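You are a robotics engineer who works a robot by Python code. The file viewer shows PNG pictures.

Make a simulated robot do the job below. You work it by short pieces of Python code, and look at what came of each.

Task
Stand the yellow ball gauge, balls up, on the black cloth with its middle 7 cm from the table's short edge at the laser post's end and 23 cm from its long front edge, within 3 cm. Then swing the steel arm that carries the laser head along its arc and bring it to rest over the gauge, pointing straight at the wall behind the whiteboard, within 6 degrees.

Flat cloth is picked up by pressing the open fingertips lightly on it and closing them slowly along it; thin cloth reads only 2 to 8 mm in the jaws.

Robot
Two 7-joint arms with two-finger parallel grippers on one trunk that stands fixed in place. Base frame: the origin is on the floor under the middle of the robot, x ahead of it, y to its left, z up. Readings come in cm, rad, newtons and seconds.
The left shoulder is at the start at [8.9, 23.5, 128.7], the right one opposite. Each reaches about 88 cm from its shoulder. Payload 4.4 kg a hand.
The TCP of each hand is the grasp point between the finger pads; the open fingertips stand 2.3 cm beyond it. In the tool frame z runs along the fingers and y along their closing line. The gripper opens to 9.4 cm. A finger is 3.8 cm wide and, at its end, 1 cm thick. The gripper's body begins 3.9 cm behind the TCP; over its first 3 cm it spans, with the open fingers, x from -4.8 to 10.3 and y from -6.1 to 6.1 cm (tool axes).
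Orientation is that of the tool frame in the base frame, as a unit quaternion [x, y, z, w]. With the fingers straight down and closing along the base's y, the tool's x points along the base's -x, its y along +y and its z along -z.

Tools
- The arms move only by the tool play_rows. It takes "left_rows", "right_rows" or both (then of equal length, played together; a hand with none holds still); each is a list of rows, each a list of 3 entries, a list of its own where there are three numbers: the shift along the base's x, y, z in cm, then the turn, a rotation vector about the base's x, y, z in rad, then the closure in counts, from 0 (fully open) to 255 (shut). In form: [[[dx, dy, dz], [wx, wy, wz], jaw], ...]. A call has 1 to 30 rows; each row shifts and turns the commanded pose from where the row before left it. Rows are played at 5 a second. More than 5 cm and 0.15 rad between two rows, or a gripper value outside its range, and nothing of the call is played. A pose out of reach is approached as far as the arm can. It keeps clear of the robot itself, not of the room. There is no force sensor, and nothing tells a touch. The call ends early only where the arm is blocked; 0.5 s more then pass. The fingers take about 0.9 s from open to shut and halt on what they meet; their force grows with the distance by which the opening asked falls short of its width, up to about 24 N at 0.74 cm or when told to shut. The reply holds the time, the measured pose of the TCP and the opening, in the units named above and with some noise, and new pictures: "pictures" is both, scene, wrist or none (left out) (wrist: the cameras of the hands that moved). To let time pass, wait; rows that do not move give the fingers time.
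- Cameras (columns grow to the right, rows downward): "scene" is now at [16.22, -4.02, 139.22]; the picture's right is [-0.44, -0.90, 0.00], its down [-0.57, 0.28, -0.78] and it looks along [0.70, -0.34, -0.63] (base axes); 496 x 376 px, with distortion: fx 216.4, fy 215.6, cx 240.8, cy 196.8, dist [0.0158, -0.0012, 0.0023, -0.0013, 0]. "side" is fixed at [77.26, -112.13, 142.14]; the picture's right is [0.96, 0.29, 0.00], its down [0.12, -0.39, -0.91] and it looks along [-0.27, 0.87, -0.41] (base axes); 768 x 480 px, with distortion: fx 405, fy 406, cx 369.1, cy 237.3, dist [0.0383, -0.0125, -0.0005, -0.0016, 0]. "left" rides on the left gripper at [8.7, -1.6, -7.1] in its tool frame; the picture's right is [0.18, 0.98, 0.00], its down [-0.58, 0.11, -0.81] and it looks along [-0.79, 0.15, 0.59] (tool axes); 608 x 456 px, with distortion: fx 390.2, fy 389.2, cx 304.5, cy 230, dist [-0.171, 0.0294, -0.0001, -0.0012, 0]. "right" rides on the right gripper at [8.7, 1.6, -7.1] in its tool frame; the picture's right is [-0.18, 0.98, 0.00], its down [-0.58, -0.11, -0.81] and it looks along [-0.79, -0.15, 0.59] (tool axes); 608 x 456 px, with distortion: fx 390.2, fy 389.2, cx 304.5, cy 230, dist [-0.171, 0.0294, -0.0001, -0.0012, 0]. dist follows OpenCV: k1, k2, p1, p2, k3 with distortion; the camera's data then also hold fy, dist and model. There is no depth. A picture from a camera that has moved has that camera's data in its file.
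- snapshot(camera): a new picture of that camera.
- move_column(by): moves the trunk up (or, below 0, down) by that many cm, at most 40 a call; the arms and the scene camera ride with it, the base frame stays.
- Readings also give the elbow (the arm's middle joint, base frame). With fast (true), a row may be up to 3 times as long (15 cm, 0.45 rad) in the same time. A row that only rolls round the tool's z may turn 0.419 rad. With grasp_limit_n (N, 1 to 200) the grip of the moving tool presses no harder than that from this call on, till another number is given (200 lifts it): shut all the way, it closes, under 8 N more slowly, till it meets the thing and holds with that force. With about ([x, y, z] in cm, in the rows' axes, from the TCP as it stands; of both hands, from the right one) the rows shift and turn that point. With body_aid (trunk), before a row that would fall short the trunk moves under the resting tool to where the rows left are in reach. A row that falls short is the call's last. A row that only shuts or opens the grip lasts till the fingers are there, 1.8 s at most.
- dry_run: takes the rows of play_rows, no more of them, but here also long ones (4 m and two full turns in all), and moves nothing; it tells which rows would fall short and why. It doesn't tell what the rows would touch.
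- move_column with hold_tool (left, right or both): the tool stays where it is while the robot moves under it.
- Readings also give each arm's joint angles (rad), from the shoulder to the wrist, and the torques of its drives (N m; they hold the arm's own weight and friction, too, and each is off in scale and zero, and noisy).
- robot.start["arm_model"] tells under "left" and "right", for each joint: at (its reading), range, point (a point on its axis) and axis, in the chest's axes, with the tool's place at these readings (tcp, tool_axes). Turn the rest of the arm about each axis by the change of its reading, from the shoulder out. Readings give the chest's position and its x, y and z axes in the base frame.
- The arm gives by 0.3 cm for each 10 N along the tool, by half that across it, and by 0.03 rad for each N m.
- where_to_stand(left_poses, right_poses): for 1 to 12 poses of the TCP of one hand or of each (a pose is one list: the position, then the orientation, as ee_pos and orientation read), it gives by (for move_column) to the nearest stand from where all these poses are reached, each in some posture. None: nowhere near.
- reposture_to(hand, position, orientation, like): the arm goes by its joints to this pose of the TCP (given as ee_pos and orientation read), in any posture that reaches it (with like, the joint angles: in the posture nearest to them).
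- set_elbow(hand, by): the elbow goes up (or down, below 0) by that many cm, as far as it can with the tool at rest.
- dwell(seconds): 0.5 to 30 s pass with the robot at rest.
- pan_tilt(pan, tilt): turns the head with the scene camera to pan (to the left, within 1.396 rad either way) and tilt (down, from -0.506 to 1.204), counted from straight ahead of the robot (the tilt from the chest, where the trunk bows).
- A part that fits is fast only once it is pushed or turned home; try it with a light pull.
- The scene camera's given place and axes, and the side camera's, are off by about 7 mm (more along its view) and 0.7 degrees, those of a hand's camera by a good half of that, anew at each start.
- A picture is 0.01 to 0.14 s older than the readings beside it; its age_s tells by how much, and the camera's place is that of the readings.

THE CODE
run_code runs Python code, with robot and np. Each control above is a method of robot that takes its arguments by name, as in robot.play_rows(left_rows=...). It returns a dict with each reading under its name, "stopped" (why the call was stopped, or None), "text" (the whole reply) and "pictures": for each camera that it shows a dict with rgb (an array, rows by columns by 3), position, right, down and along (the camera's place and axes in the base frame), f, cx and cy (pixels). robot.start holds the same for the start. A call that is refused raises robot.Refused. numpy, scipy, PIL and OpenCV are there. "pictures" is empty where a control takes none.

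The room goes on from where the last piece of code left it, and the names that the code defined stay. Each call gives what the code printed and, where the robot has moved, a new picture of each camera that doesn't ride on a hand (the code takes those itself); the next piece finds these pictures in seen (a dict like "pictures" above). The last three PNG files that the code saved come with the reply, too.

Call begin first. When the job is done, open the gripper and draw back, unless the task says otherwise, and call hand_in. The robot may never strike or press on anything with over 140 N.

Request:
begin()

```text
The code runs in /workdir/runs/start0.
clock: 0.0
left_ee_pos: [38.86, -3.23, 140.75]
left_orientation: [0.0, 1.0, -0.001, 0.0]
left_gripper_width: 9.43
left_joint angles: [2.037, 0.698, -0.997, 1.829, -0.99, 1.815, -1.415]
left_joint torques: [19.7, 6.24, 7.82, -3.89, 0.1, 0.06, 0.09]
left_elbow: [41.07, 29.92, 146.71]
right_ee_pos: [30.77, -34.07, 140.76]
right_orientation: [0.001, 1.0, 0.0, 0.0]
right_gripper_width: 9.36
right_joint angles: [1.358, 1.824, -0.396, 2.206, -0.747, 2.011, -2.108]
right_joint torques: [6.98, 4.54, 6.49, -5.33, -0.02, 0.0, 0.02]
right_elbow: [13.6, -59.26, 140.34]
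trunk travel left (down, up): [-26.8, 12.0]
chest position: [4.76, 0.04, 125.94]
chest axes: [[0.9977, 0.0002, -0.0681], [-0.0002, 1.0, 0.0], [0.0681, 0.0, 0.9977]]
head pan, tilt: [-0.454, 0.684]
at 0 s; pictures: scene, side
```

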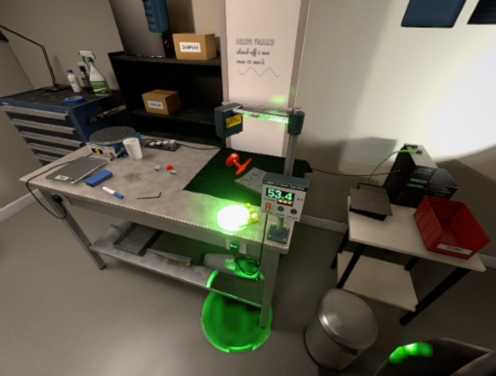

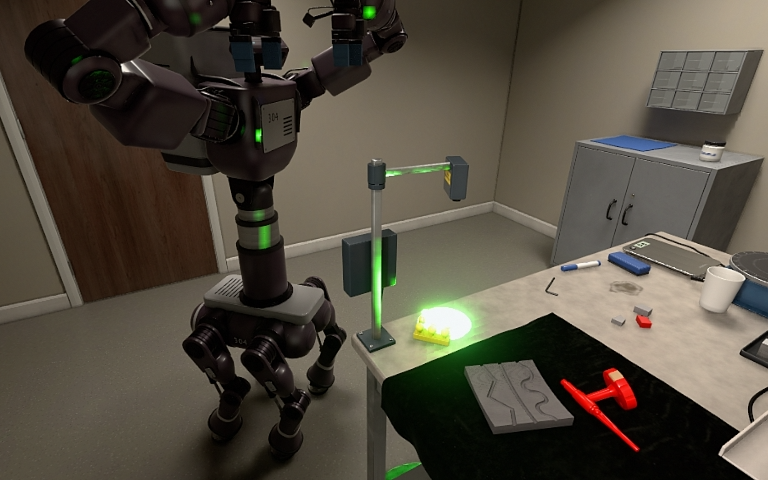

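```python
import cv2, json
from PIL import Image
st=robot.start
print(st.keys())
for k,v in st['pictures'].items():
    print(k,{a:(b if a!='rgb' else b.shape) for a,b in v.items()})
print(st['arm_model'])
def save(p,name,scale=2,crop=None):
    im=p['rgb'] if isinstance(p,dict) else p
    if crop is not None:
        x0,y0,x1,y1=crop
        im=im[y0:y1,x0:x1]
    im=cv2.resize(np.ascontiguousarray(im),None,fx=scale,fy=scale,interpolation=cv2.INTER_CUBIC)
    Image.fromarray(im).save(name)
save(st['pictures']['scene'],'scene0.png',3)
save(st['pictures']['side'],'side0.png',3,(320,130,768,480))
```

```text
dict_keys(['stopped', 'text', 'clock', 'left_ee_pos', 'left_orientation', 'left_gripper_width', 'left_joint angles', 'left_joint torques', 'left_elbow', 'right_ee_pos', 'right_orientation', 'right_gripper_width', 'right_joint angles', 'right_joint torques', 'right_elbow', 'trunk travel left (down, up)', 'chest position', 'chest axes', 'head pan, tilt', 'pictures', 'arm_model'])
scene {'position': array([ 16.22,  -4.02, 139.22]), 'right': array([-0.4374, -0.8993,  0.    ]), 'down': array([-0.5683,  0.2764, -0.775 ]), 'along': array([ 0.697 , -0.339 , -0.6319]), 'f': 216.4, 'cx': 240.8, 'cy': 196.8, 'fy': 215.6, 'dist': array([ 0.0158, -0.0012,  0.0023, -0.0013,  0.    ]), 'model': 'radial', 'age_s': 0.048, 'rgb': (376, 496, 3)}
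right {'position': array([ 22.05, -32.37, 147.87]), 'right': array([0.1846, 0.9828, 0.0021]), 'down': array([ 0.5815, -0.111 ,  0.806 ]), 'along': array([ 0.7923, -0.1475, -0.592 ]), 'f': 390.2, 'cx': 304.5, 'cy': 230.0, 'fy': 389.2, 'dist': array([-1.71e-01,  2.94e-02, -1.00e-04, -1.20e-03,  0.00e+00]), 'model': 'radial', 'age_s': 0.022, 'rgb': (456, 608, 3)}
left {'position': array([ 30.04,  -4.87, 147.93]), 'right': array([-0.1854,  0.9827, -0.002 ]), 'down': array([0.5815, 0.1114, 0.8059]), 'along': array([ 0.7922,  0.1483, -0.5921]), 'f': 390.2, 'cx': 304.5, 'cy': 230.0, 'fy': 389.2, 'dist': array([-1.71e-01,  2.94e-02, -1.00e-04, -1.20e-03,  0.00e+00]), 'model': 'radial', 'age_s': 0.042, 'rgb': (456, 608, 3)}
side {'position': array([  77.26, -112.13,  142.14]), 'right': array([0.9563, 0.2923, 0.    ]), 'down': array([ 0.1204, -0.3939, -0.9112]), 'along': array([-0.2664,  0.8714, -0.4119]), 'f': 405.0, 'cx': 369.1, 'cy': 237.3, 'fy': 406.0, 'dist': array([ 0.0383, -0.0125, -0.0005, -0.0016,  0.    ]), 'model': 'radial', 'age_s': 0.02, 'rgb': (480, 768, 3)}
{'left': {'at': [2.0375, 0.69883, -0.99623, 1.82841, -0.9889, 1.81532, -1.41546], 'range': [[-1.15192, 2.96706], [-0.40143, 2.56563], [-2.56563, 2.56563], [0.03491, 2.51327], [-2.86234, 2.86234], [-2.00713, 2.00713], [-3.00197, 3.00197]], 'point': [[2.0, 17.08, 0.0], [3.95, 23.54, 3.03], [13.2, 26.33, 8.77], [34.91, 29.91, 23.34], [35.65, 19.32, 27.79], [31.78, -3.21, 33.25], [32.15, -3.21, 27.77]], 'axis': [[0.0, -0.9553, -0.2955], [-0.45, -0.2639, 0.8531], [-0.823, -0.2484, -0.5109], [0.5662, -0.2851, -0.7734], [0.1648, 0.9585, -0.2327], [0.9859, -0.1531, 0.0675], [-0.0681, 0.0014, 0.9977]], 'slides': [False, False, False, False, False, False, False], 'tcp': [32.88, -3.23, 17.09], 'tool_axes': [[-0.9977, -0.0016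, -0.0681], [-0.0016, 1.0, -0.0015], [0.0681, -0.0014, -0.9977]]}, 'right': {'at': [1.35717, 1.82404, -0.39636, 2.20697, -0.74613, 2.00992, -2.10836], 'range': [[-1.15192, 2.96706], [-0.40143, 2.56563], [-2.56563, 2.56563], [0.03491, 2.51327], [-2.86234, 2.86234], [-2.00713, 2.00713], [-3.00197, 3.00197]], 'point': [[2.0, -17.08, 0.0], [4.14, -23.97, 1.64], [4.65, -34.72, 4.85], [7.66, -58.99, 14.81], [13.65, -52.34, 22.04], [23.83, -34.07, 32.76], [24.21, -34.07, 27.27]], 'axis': [[0.0, -0.9553, 0.2955], [-0.212, -0.2888, -0.9336], [0.0458, -0.9572, 0.2857], [-0.8187, 0.128, 0.5598], [0.4333, 0.7774, 0.4559], [-0.857, 0.512, -0.0586], [0.0683, 0.0001, -0.9977]], 'slides': [False, False, False, False, False, False, False], 'tcp': [24.94, -34.07, 16.59], 'tool_axes': [[-0.9977, 0.0, -0.0683], [0.0, 1.0, 0.0001], [0.0683, 0.0001, -0.9977]]}}
at 0 s; pictures: scene0.png, side0.png
```

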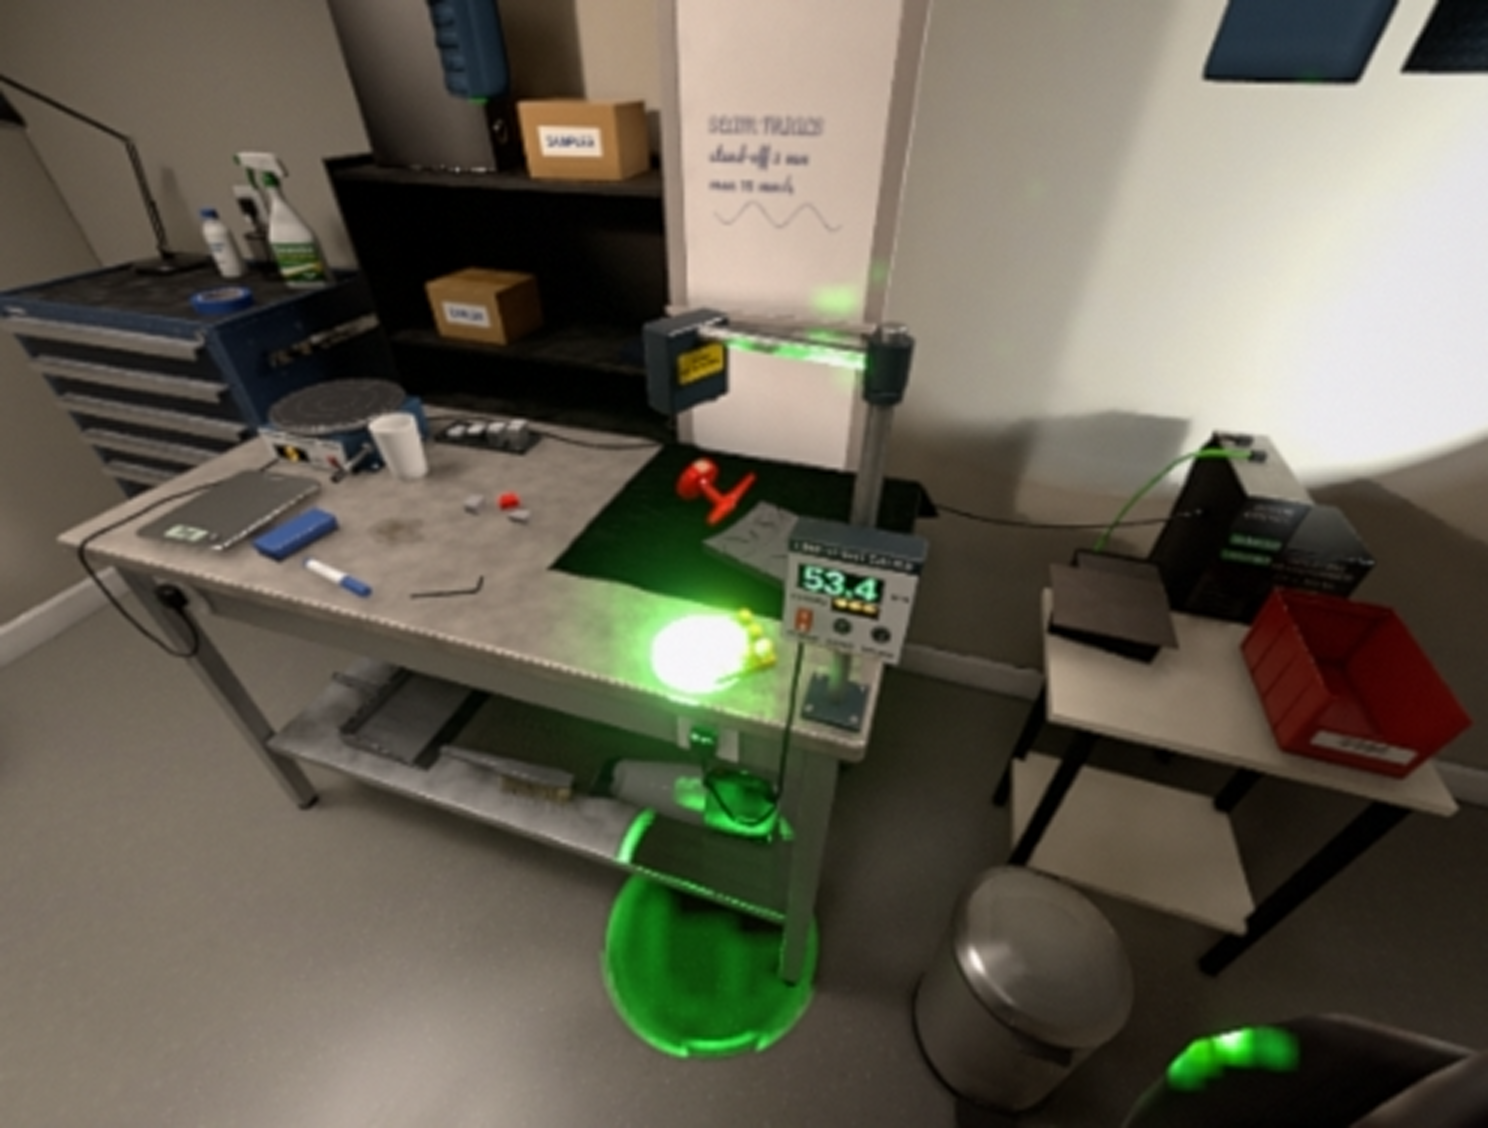

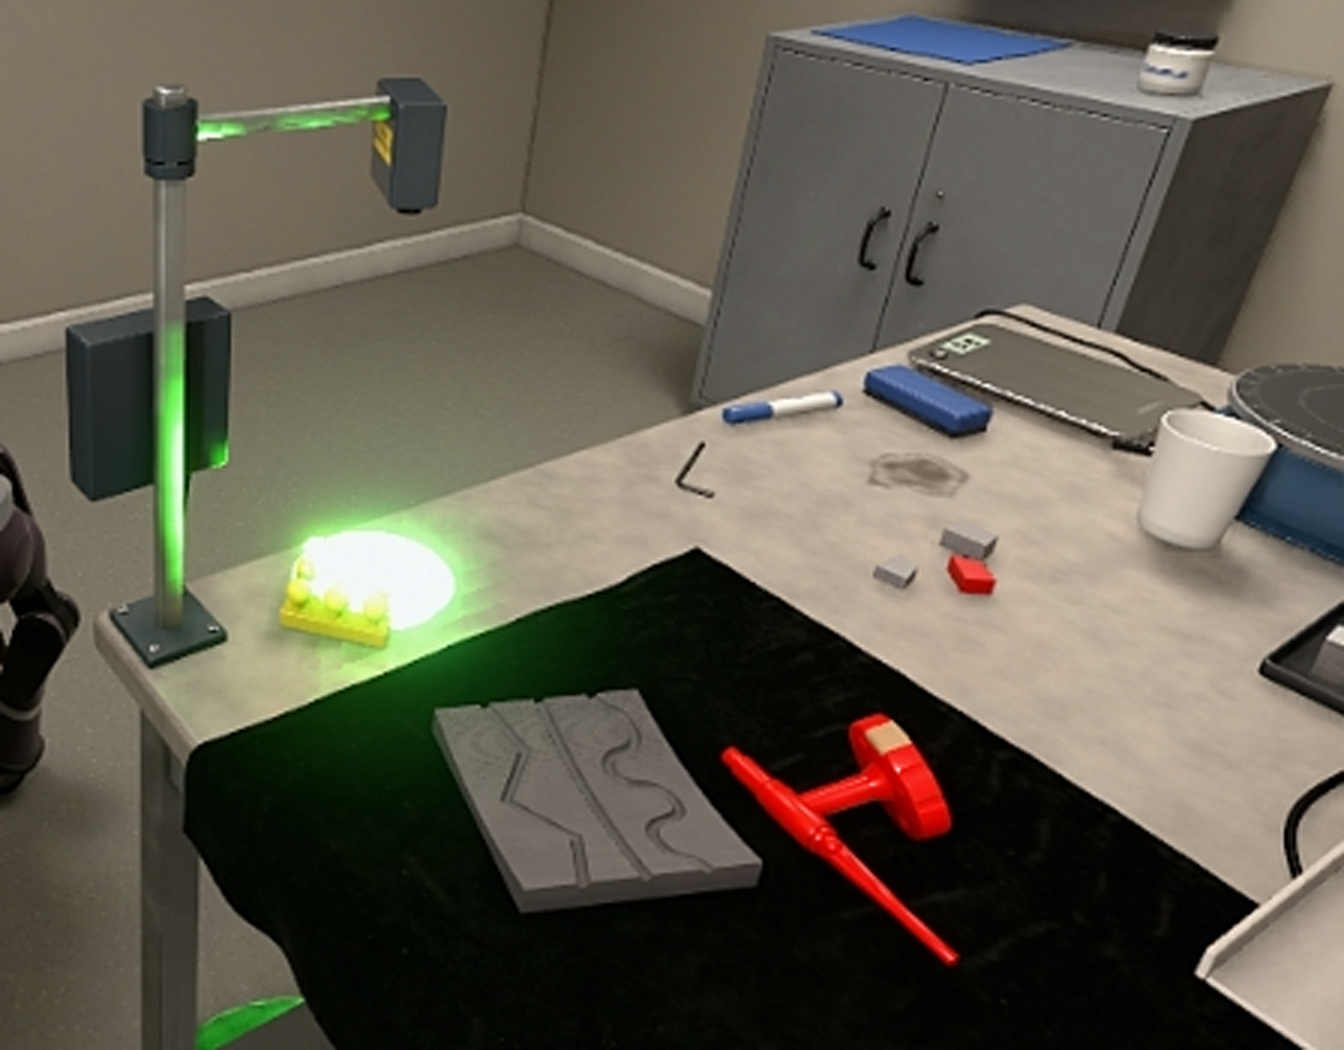

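```python
from scipy.spatial.transform import Rotation as R
def ray(p,uv):
    K=np.array([[p['f'],0,p['cx']],[0,p.get('fy',p['f']),p['cy']],[0,0,1.]])
    n=cv2.undistortPointsIter(np.array([[uv]],float),K,np.array(p['dist'],float),None,None,(cv2.TERM_CRITERIA_COUNT|cv2.TERM_CRITERIA_EPS,100,1e-9))[0,0]
    d=n[0]*np.array(p['right'])+n[1]*np.array(p['down'])+np.array(p['along'])
    return np.array(p['position'],float),d/np.linalg.norm(d)
def onz(p,uv,z):
    o,d=ray(p,uv); return o+d*(z-o[2])/d[2]
def proj(p,X):
    X=np.atleast_2d(np.array(X,float))-p['position']
    c=np.stack([X@p['right'],X@p['down'],X@p['along']],1)
    K=np.array([[p['f'],0,p['cx']],[0,p.get('fy',p['f']),p['cy']],[0,0,1.]])
    return cv2.projectPoints(c,np.zeros(3),np.zeros(3),K,np.array(p['dist'],float))[0][:,0]
def tri(*obs):
    A=np.zeros((3,3));b=np.zeros(3);rs=[]
    for p,uv in obs:
        o,d=ray(p,uv);M=np.eye(3)-np.outer(d,d);A+=M;b+=M@o;rs.append((o,d))
    X=np.linalg.solve(A,b)
    return X.round(2),[round(float(np.linalg.norm(np.cross(X-o,d))),2) for o,d in rs]
np.set_printoptions(suppress=True,precision=3,linewidth=150)
S0=st['pictures']['scene'];D0=st['pictures']['side']
def s3(u,v): return ((u+.5)/3-.5,(v+.5)/3-.5)
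def d3(u,v): return ((u+.5)/3-.5+320,(v+.5)/3-.5+130)
for n,a,b in [('cloth corner',(550,568),(697,548)),('post top',(893,330),(170,92)),('table far corner',(60,540),(1022,305)),('red cube',(509,500),(972,573)),('allen corner',(480,590),(680,484)),('red tip',(752,475),(954,960)),('base plate FR',(858,731),(110,615)),('head top',(685,318),(412,88)),('gauge ball',(747,614),(377,603))]:
    print(n,tri((S0,s3(*a)),(D0,d3(*b))))
save(st['pictures']['left'],'l.png',2);save(st['pictures']['right'],'r.png',2)
```

```text
cloth corner (array([ 96.61, -14.49,  81.2 ]), [0.14, 0.14])
post top (array([ 56.05, -37.73, 123.5 ]), [0.11, 0.11])
table far corner (array([139.38,  52.43,  80.77]), [0.85, 0.85])
red cube (array([117.25, -12.95,  82.07]), [0.12, 0.12])
allen corner (array([96.  , -4.26, 81.26]), [0.31, 0.31])
red tip (array([105.98, -53.49,  82.32]), [0.23, 0.23])
base plate FR (array([ 51.38, -37.85,  81.2 ]), [0.0, 0.0])
head top (array([ 70.29, -26.65, 122.12]), [0.01, 0.01])
gauge ball (array([ 71.65, -34.25,  84.16]), [0.14, 0.14])
at 0 s; pictures: l.png, r.png
```

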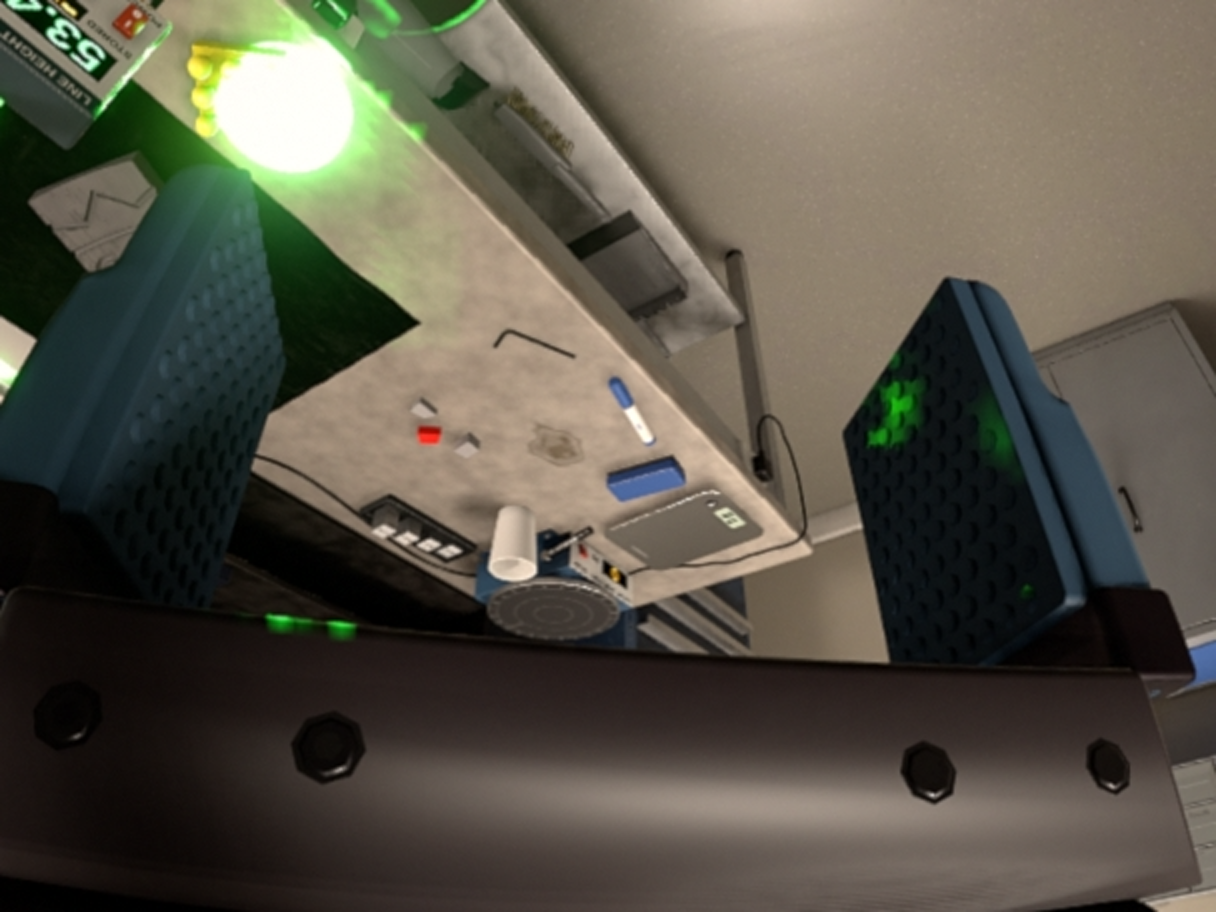

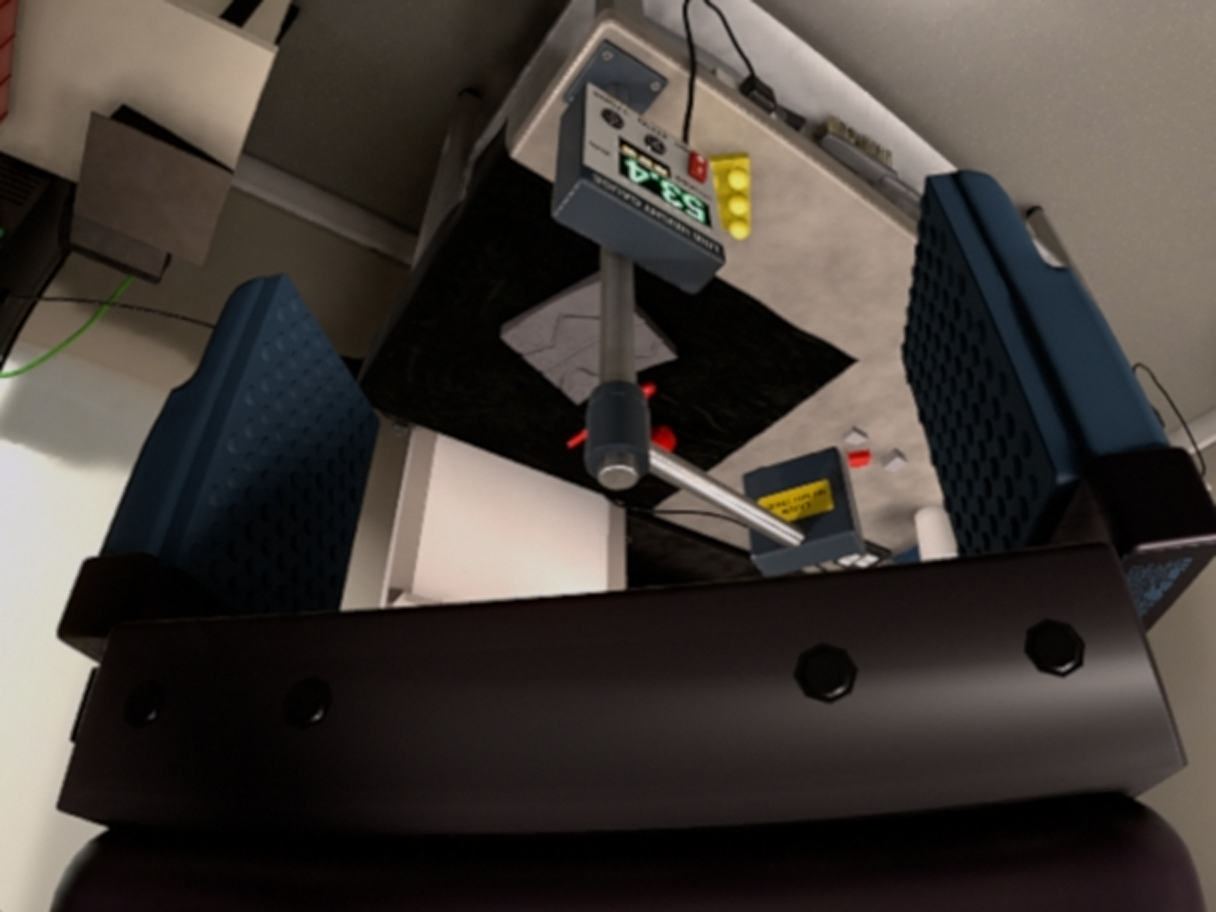

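```python
import time
ims=[]
for i in range(6):
    r=robot.snapshot(camera='side'); p=r['pictures']['side']; ims.append(p)
    print(r.get('clock'),p['age_s'],p['rgb'][310:335,440:465].mean((0,1)))
print(r['text'])
for c in ['scene','left','right']:
    r=robot.snapshot(camera=c); p=r['pictures'][c]; save(p,c+'.png',2)
```

```text
None 0.02 [241.819 247.522 238.79 ]
None 0.02 [241.782 247.68  238.854]
None 0.02 [241.662 247.594 238.73 ]
None 0.02 [241.826 247.712 238.829]
None 0.02 [241.781 247.632 238.714]
None 0.02 [241.758 247.669 238.838]
taken
at 0 s; pictures: scene.png, left.png, right.png
```

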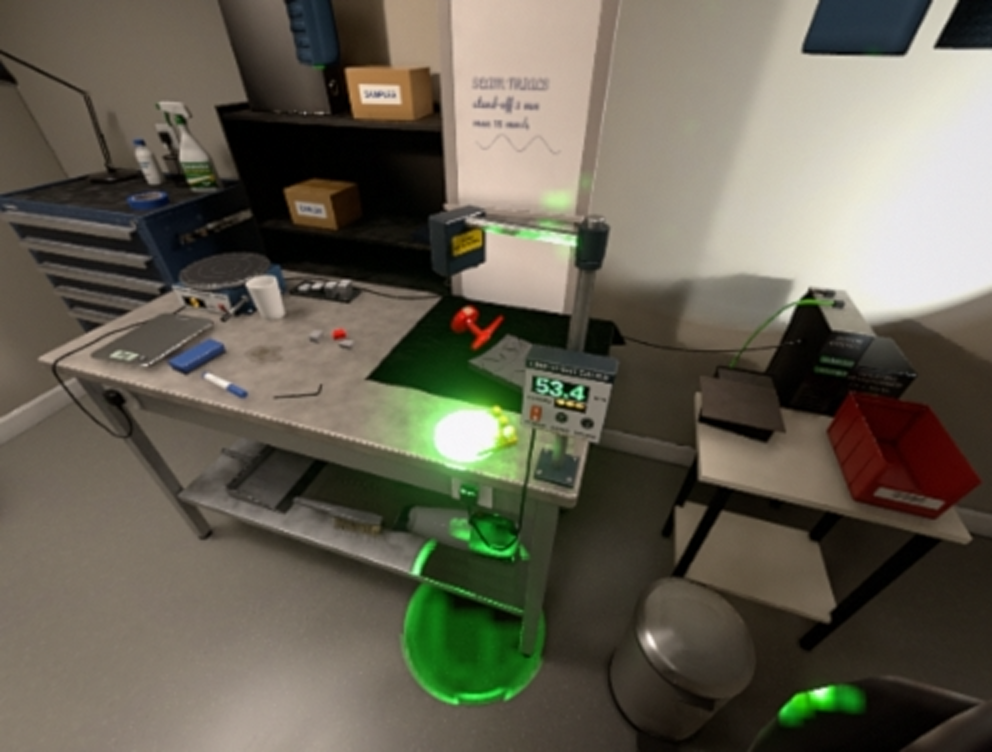

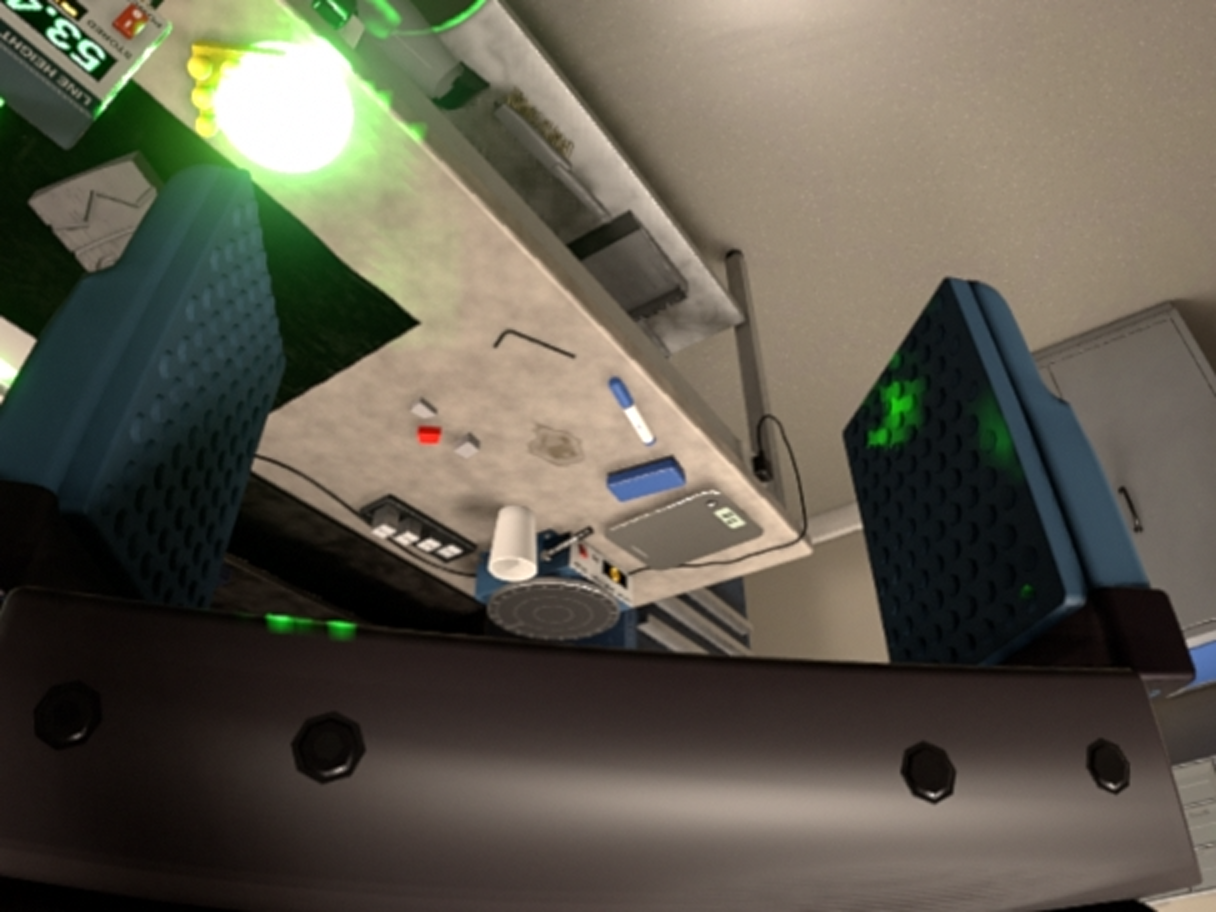

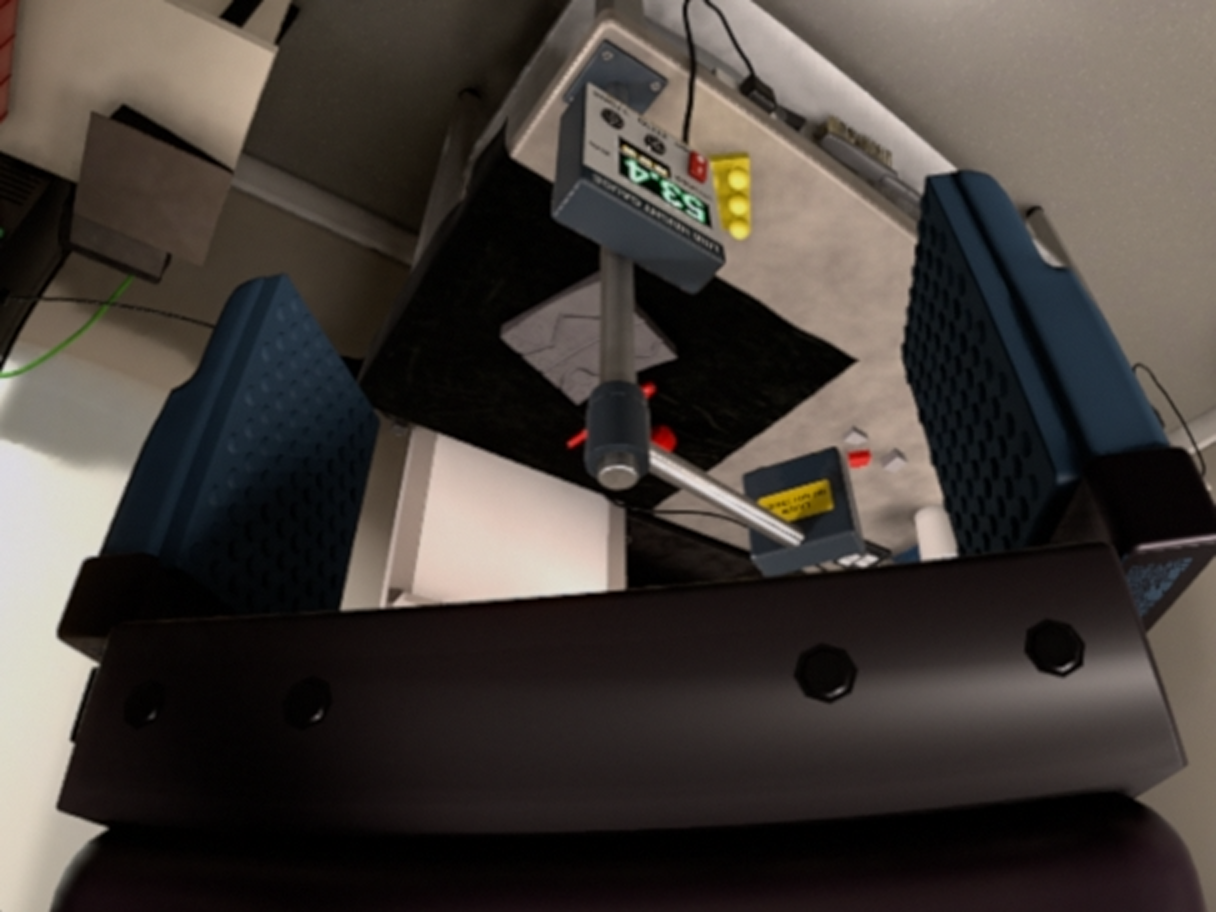

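```python
L0=st['pictures']['left'];R0=st['pictures']['right']
def ortho(p,z,x0,x1,y0,y1,res=8,grid=5):
    # image: up = +x, left = +y
    xs=np.arange(x1,x0,-1/res);ys=np.arange(y1,y0,-1/res)
    X,Y=np.meshgrid(xs,ys,indexing='ij')
    P=np.stack([X.ravel(),Y.ravel(),np.full(X.size,z)],1)-p['position']
    c=np.stack([P@p['right'],P@p['down'],P@p['along']],1)
    x=c[:,0]/c[:,2];y=c[:,1]/c[:,2];k1,k2,p1,p2,k3=p['dist'];r2=x*x+y*y
    f=1+k1*r2+k2*r2*r2
    u=p['f']*(x*f+2*p1*x*y+p2*(r2+2*x*x))+p['cx'];v=p['fy']*(y*f+p1*(r2+2*y*y)+2*p2*x*y)+p['cy']
    u[(c[:,2]<0)|(r2>3)]=-10
    im=cv2.remap(np.ascontiguousarray(p['rgb']),u.reshape(X.shape).astype(np.float32),v.reshape(X.shape).astype(np.float32),cv2.INTER_CUBIC)
    if grid:
        ov=im.copy()
        for gx in np.arange(np.ceil(x0/grid)*grid,x1,grid):
            r_=int(round((x1-gx)*res));cv2.line(ov,(0,r_),(im.shape[1],r_),(0,255,255),1);cv2.putText(im,'%g'%gx,(2,r_-2),0,0.4,(255,0,255),1);cv2.putText(ov,'%g'%gx,(2,r_-2),0,0.4,(255,0,255),1)
        for gy in np.arange(np.ceil(y0/grid)*grid,y1,grid):
            c_=int(round((y1-gy)*res));cv2.line(ov,(c_,0),(c_,im.shape[0]),(0,255,255),1);cv2.putText(im,'%g'%gy,(c_+2,12),0,0.4,(255,0,255),1);cv2.putText(ov,'%g'%gy,(c_+2,12),0,0.4,(255,0,255),1)
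        im=cv2.addWeighted(im,0.75,ov,0.25,0)
    return im
for n,p in [('a',D0),('b',R0),('c',S0)]:
    Image.fromarray(ortho(p,80.7,40,130,-95,5,10)).save(n+'.png')
```

```text
at 0 s; pictures: a.png, b.png, c.png
```

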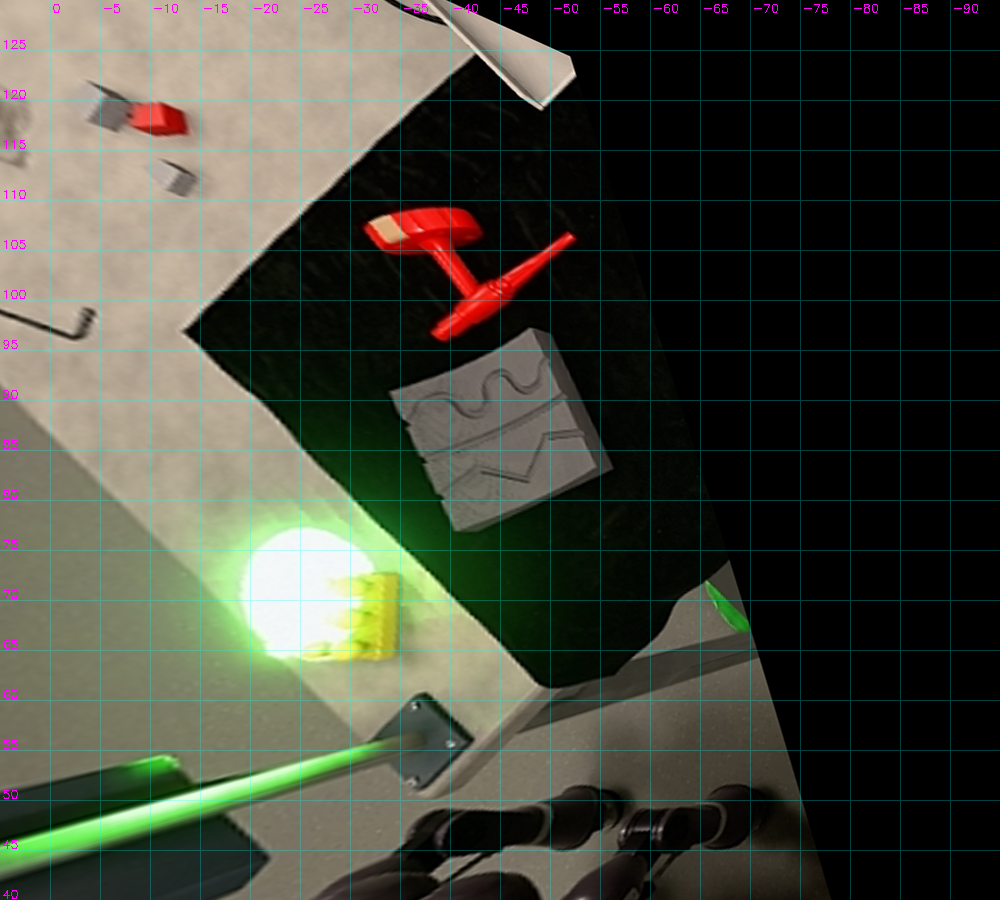

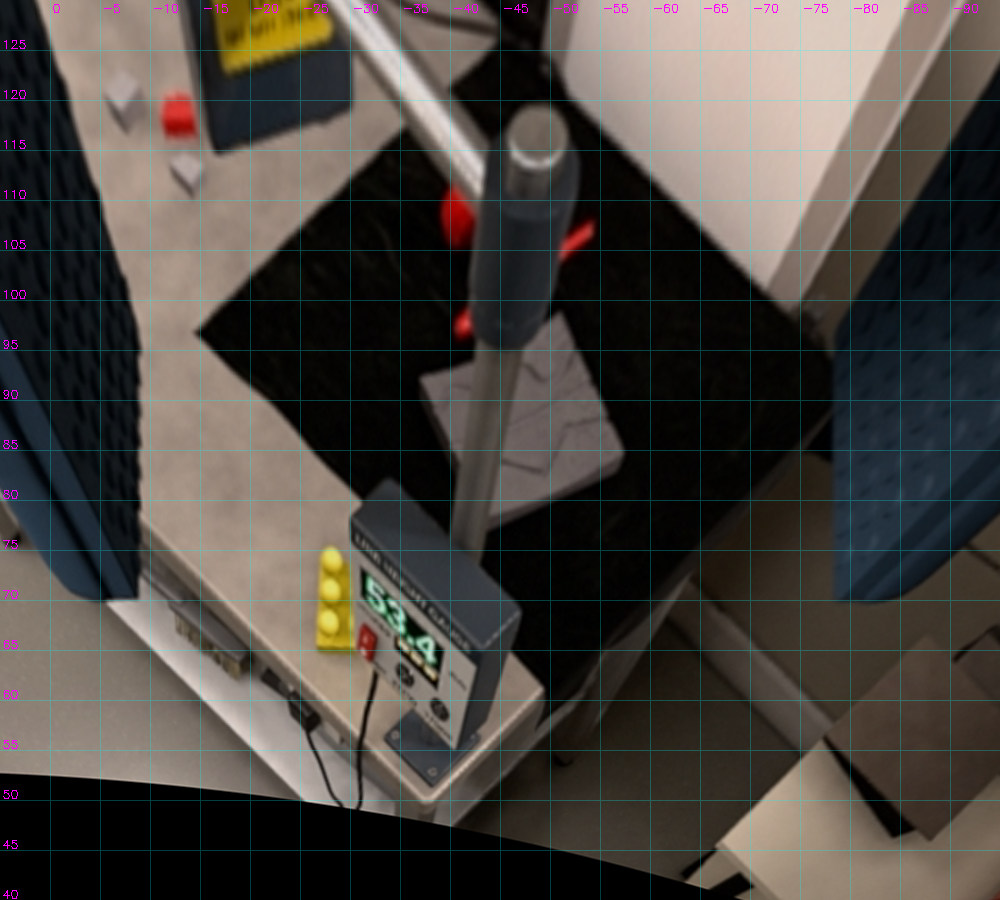

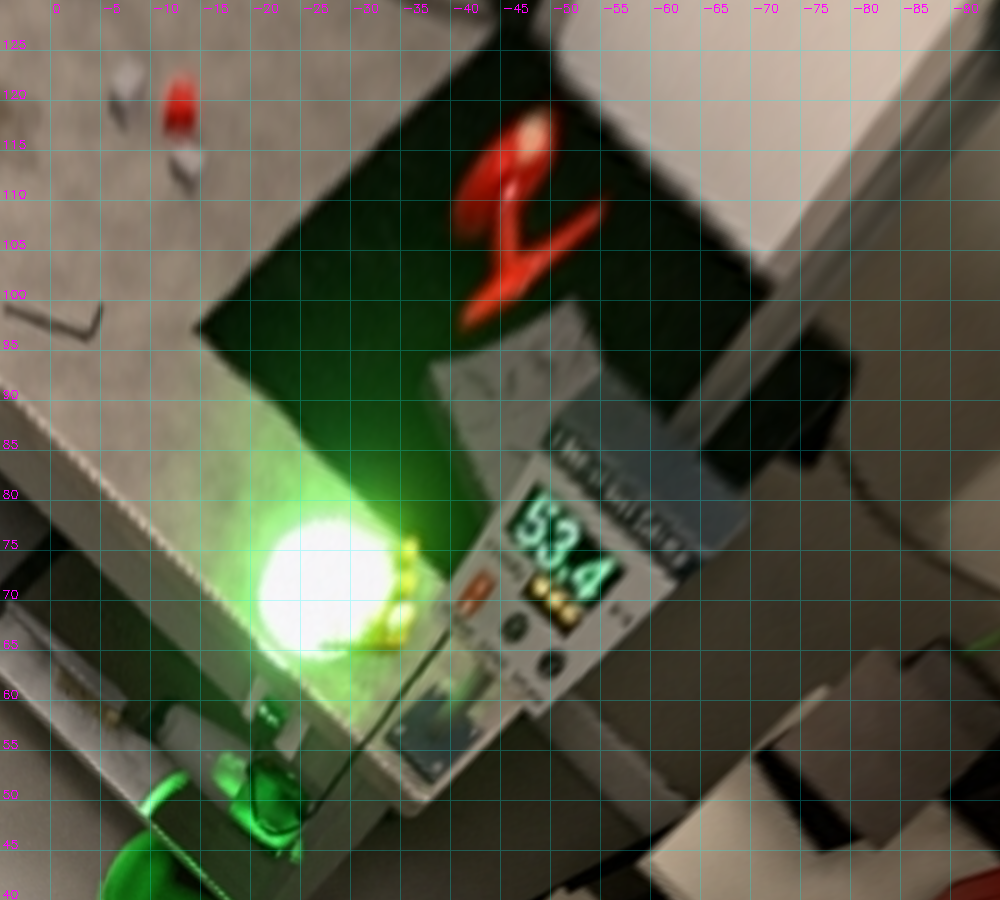

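```python
def zoom(p,name,crop,scale=6,step=10,gamma=1.0,marks=None):
    x0,y0,x1,y1=crop
    im=np.ascontiguousarray(p['rgb'][y0:y1,x0:x1])
    if gamma!=1: im=(255*(im/255.)**gamma).astype(np.uint8)
    im=cv2.resize(im,None,fx=scale,fy=scale,interpolation=cv2.INTER_CUBIC)
    for u in range(int(np.ceil(x0/step))*step,x1,step):
        c=int((u-x0+.5)*scale);cv2.line(im,(c,0),(c,8),(255,0,255),1);cv2.putText(im,str(u),(c-10,20),0,0.38,(255,0,255),1)
    for v in range(int(np.ceil(y0/step))*step,y1,step):
        c=int((v-y0+.5)*scale);cv2.line(im,(0,c),(8,c),(255,0,255),1);cv2.putText(im,str(v),(10,c+4),0,0.38,(255,0,255),1)
    if marks is not None:
        for uv in proj(p,marks):
            cv2.drawMarker(im,(int((uv[0]-x0+.5)*scale),int((uv[1]-y0+.5)*scale)),(255,0,0),cv2.MARKER_CROSS,10,1)
    Image.fromarray(im).save(name)
    return lambda a,b:((a+.5)/scale-.5+x0,(b+.5)/scale-.5+y0)
zs=zoom(S0,'a.png',(200,90,330,280),6,gamma=0.8)
zd=zoom(D0,'b.png',(330,145,490,365),5,gamma=0.8)
zr=zoom(R0,'c.png',(230,0,450,300),4,gamma=0.8)
```

```text
at 0 s; pictures: a.png, b.png, c.png
```

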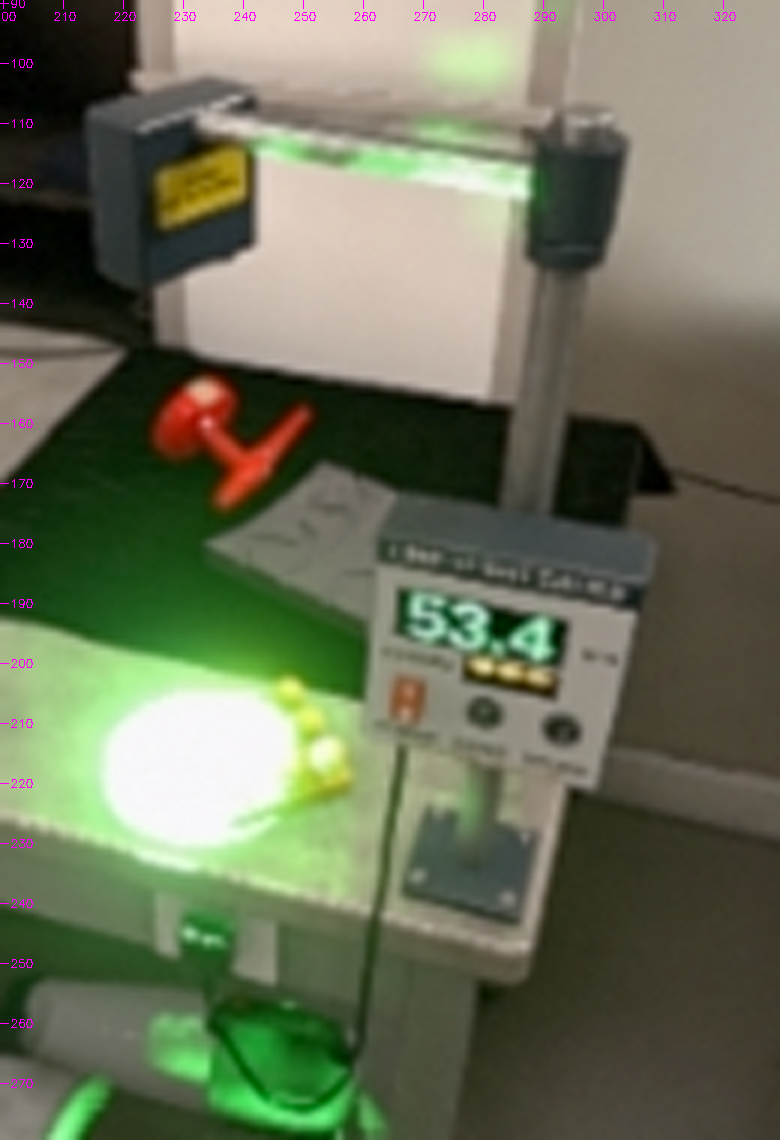

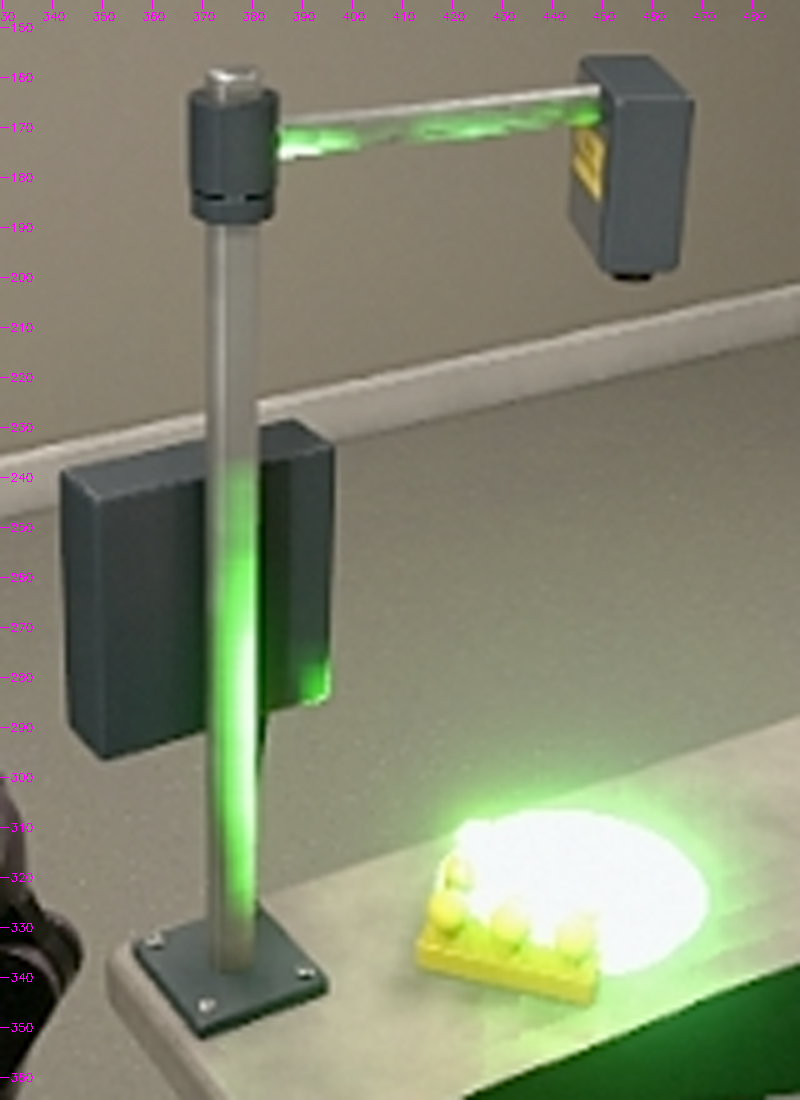

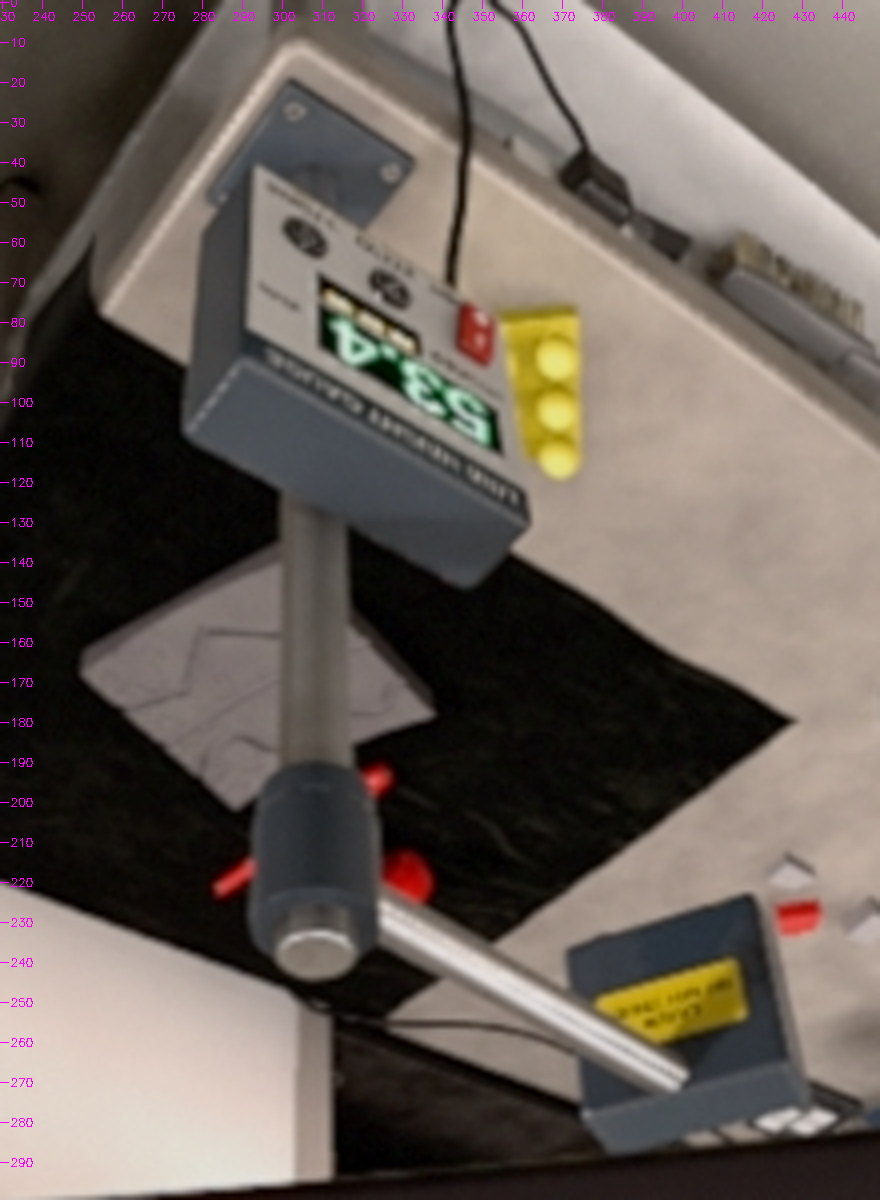

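```python
F={'box top front R':((652,578),(62,470),(245,358)),
'box top back R':((657,540),(100,502),(184,432)),
'box top front L':((378,538),(295,420),(530,518)),
'box top back L':((402,492),(335,447),(470,588)),
'box bot front R':((597,788),(70,726),(255,165)),
'box bot front L':((365,735),None,None),
'post top':((583,118),(232,76),(316,955)),
'rod at hub':((535,178),(278,140),(380,915)),
'rod at head':((205,125),(602,102),(683,1082)),
'head top in R':((252,96),(610,97),(582,1112)),
'head top in L':((135,133),(580,60),(793,1060)),
'head bot in R':((256,243),(605,272),(567,950)),
'head bot in L':((145,288),(570,212),(753,895)),
'head top out R':((213,78),(693,98),(608,1152)),
'head top out L':((88,108),(650,57),(812,1102)),
'screw FR':((508,898),(155,938),(294,110)),
'screw FL':((418,876),None,(391,172)),
}
for n,(a,b,c) in F.items():
    obs=[(p,z(*q)) for p,z,q in [(S0,zs,a),(D0,zd,b),(R0,zr,c)] if q]
    if len(obs)>1: print(n,tri(*obs))
print(onz(D0,zd(418,968),80.8),onz(D0,zd(592,1003),80.8),onz(D0,zd(418,942),82.3),onz(D0,zd(598,975),82.3))
for q in [(445,910),(510,922),(575,935),(457,872),(470,835)]: print(onz(D0,zd(*q),84))
for q in [(557,357),(558,412),(560,462)]: print(onz(R0,zr(*q),84))
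print(robot.where_to_stand(right_poses=[[69,-30,82,0,1,0,0],[70.4,-49.2,82,0,1,0,0]])['text'])
```

```text
box top front R (array([ 48.76, -38.96, 106.42]), [0.08, 0.11, 0.14])
box top back R (array([ 51.24, -41.37, 106.25]), [0.03, 0.22, 0.2])
box top front L (array([ 56.87, -30.56, 106.14]), [0.23, 0.18, 0.32])
box top back L (array([ 59.36, -33.11, 106.36]), [0.06, 0.04, 0.1])
box bot front R (array([ 48.8 , -38.84,  93.73]), [0.08, 0.05, 0.13])
post top (array([ 56.2 , -38.04, 123.58]), [0.36, 0.19, 0.23])
rod at hub (array([ 57.66, -36.8 , 121.07]), [0.06, 0.21, 0.26])
rod at head (array([ 69.16, -27.83, 121.13]), [0.09, 0.12, 0.14])
head top in R (array([ 69.81, -30.9 , 121.83]), [0.51, 0.25, 0.52])
head top in L (array([ 67.69, -24.11, 121.76]), [0.21, 0.13, 0.21])
head bot in R (array([ 70.17, -31.01, 114.77]), [0.27, 0.08, 0.25])
head bot in L (array([ 67.74, -24.22, 114.94]), [0.22, 0.18, 0.28])
head top out R (array([ 72.92, -30.23, 121.87]), [0.33, 0.2, 0.37])
head top out L (array([ 70.58, -23.23, 121.95]), [0.26, 0.1, 0.27])
screw FR (array([ 52.37, -37.95,  82.12]), [0.11, 0.14, 0.25])
screw FL (array([ 56.12, -34.4 ,  81.76]), [0.14, 0.14])
[ 64.517 -34.674  80.8  ] [ 72.697 -34.785  80.8  ] [ 64.453 -34.689  82.3  ] [ 72.834 -34.621  82.3  ]
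[ 65.557 -34.173  84.   ]
[ 68.607 -34.18   84.   ]
[ 71.612 -34.259  84.   ]
[ 65.558 -31.06   84.   ]
[ 65.621 -27.833  84.   ]
[ 65.473 -28.006  84.   ]
[ 68.64  -28.172  84.   ]
[ 71.691 -28.272  84.   ]
by: -20.0
at 0 s; pictures: scene, side
```

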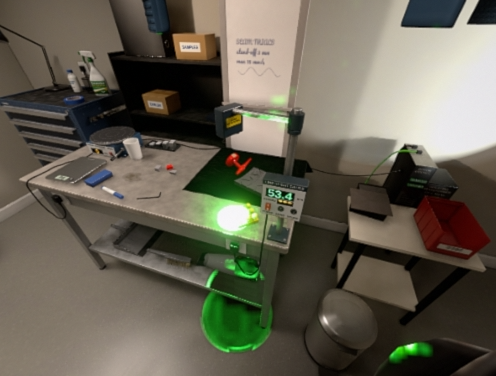

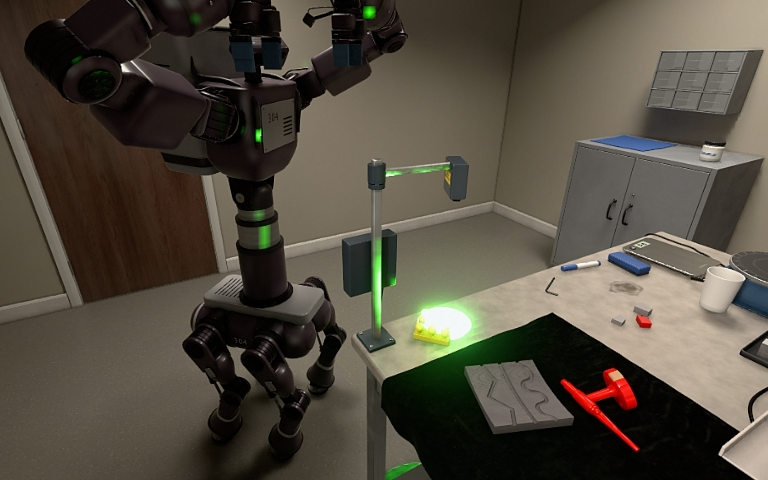

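```python
AM=st['arm_model']
def fk(arm,q,chest):
    m=AM[arm];Rm=np.eye(3);t=np.zeros(3);pts=[];axs=[];Ts=[]
    cp,cR=chest
    for i in range(7):
        a=np.array(m['axis'][i]);a=a/np.linalg.norm(a);p=np.array(m['point'][i])
        pts.append(cp+cR@(Rm@p+t));axs.append(cR@Rm@a)
        th=q[i]-m['at'][i]
        K=np.array([[0,-a[2],a[1]],[a[2],0,-a[0]],[-a[1],a[0],0]])
        Ri=np.eye(3)+np.sin(th)*K+(1-np.cos(th))*K@K
        t=Rm@(p-Ri@p)+t;Rm=Rm@Ri
        Ts.append((cR@Rm,cp+cR@t))
    tcp=cp+cR@(Rm@np.array(m['tcp'])+t)
    Rt=cR@Rm@np.array(m['tool_axes']).T
    return tcp,Rt,np.array(pts),np.array(axs),Ts
def chest_of(r): return np.array(r['chest position']),np.array(r['chest axes']).T
ch=chest_of(st)
for a in ['left','right']:
    tcp,Rt,pts,axs,_=fk(a,st[a+'_joint angles'],ch);print(tcp,Rt,pts,sep='\n')
ptsR=fk('right',st['right_joint angles'],ch)[2];ptsL=fk('left',st['left_joint angles'],ch)[2]
zoom(D0,'a.png',(0,0,430,230),3,step=20,gamma=0.55,marks=np.vstack([ptsR,ptsL]))
print(fk('right',np.zeros(7),(np.zeros(3),np.eye(3)))[:4])
```

```text
[ 38.735  -3.207 140.687]
[[-1.    -0.002  0.   ]
 [-0.002  1.    -0.001]
 [-0.    -0.001 -1.   ]]
[[  6.752  17.12  125.804]
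 [  8.903  23.581 128.693]
 [ 18.527  26.366 133.784]
 [ 41.191  29.932 146.826]
 [ 42.23   19.335 151.201]
 [ 38.734  -3.2   156.885]
 [ 38.731  -3.196 151.392]]
[ 30.785 -34.049 140.84 ]
[[-1.     0.001  0.002]
 [ 0.001  1.    -0.   ]
 [-0.002 -0.    -1.   ]]
[[  6.759 -17.04  125.804]
 [  9.007 -23.929 127.296]
 [  9.738 -34.678 130.464]
 [ 13.422 -58.947 140.199]
 [ 19.882 -52.303 147.018]
 [ 30.757 -34.041 157.048]
 [ 30.769 -34.044 151.545]]
(array([  1.989, -24.476, -88.222]), array([[-1.,  0., -0.],
       [ 0.,  1.,  0.],
       [ 0.,  0., -1.]]), array([[  2.   , -17.08 ,   0.   ],
       [  1.995, -24.479,  -0.005],
       [  1.995, -24.482, -11.235],
       [  5.166, -24.485, -37.451],
       [  2.   , -24.479, -48.512],
       [  1.993, -24.48 , -72.014],
       [  1.991, -24.476, -77.517]]), array([[ 0.   , -0.955,  0.296],
       [-1.   , -0.   ,  0.   ],
       [-0.   ,  0.   , -1.   ],
       [-0.   , -1.   , -0.   ],
       [-0.   ,  0.   , -1.   ],
       [-0.   , -1.   , -0.   ],
       [-0.   ,  0.   , -1.   ]]))
at 0 s; pictures: a.png
```

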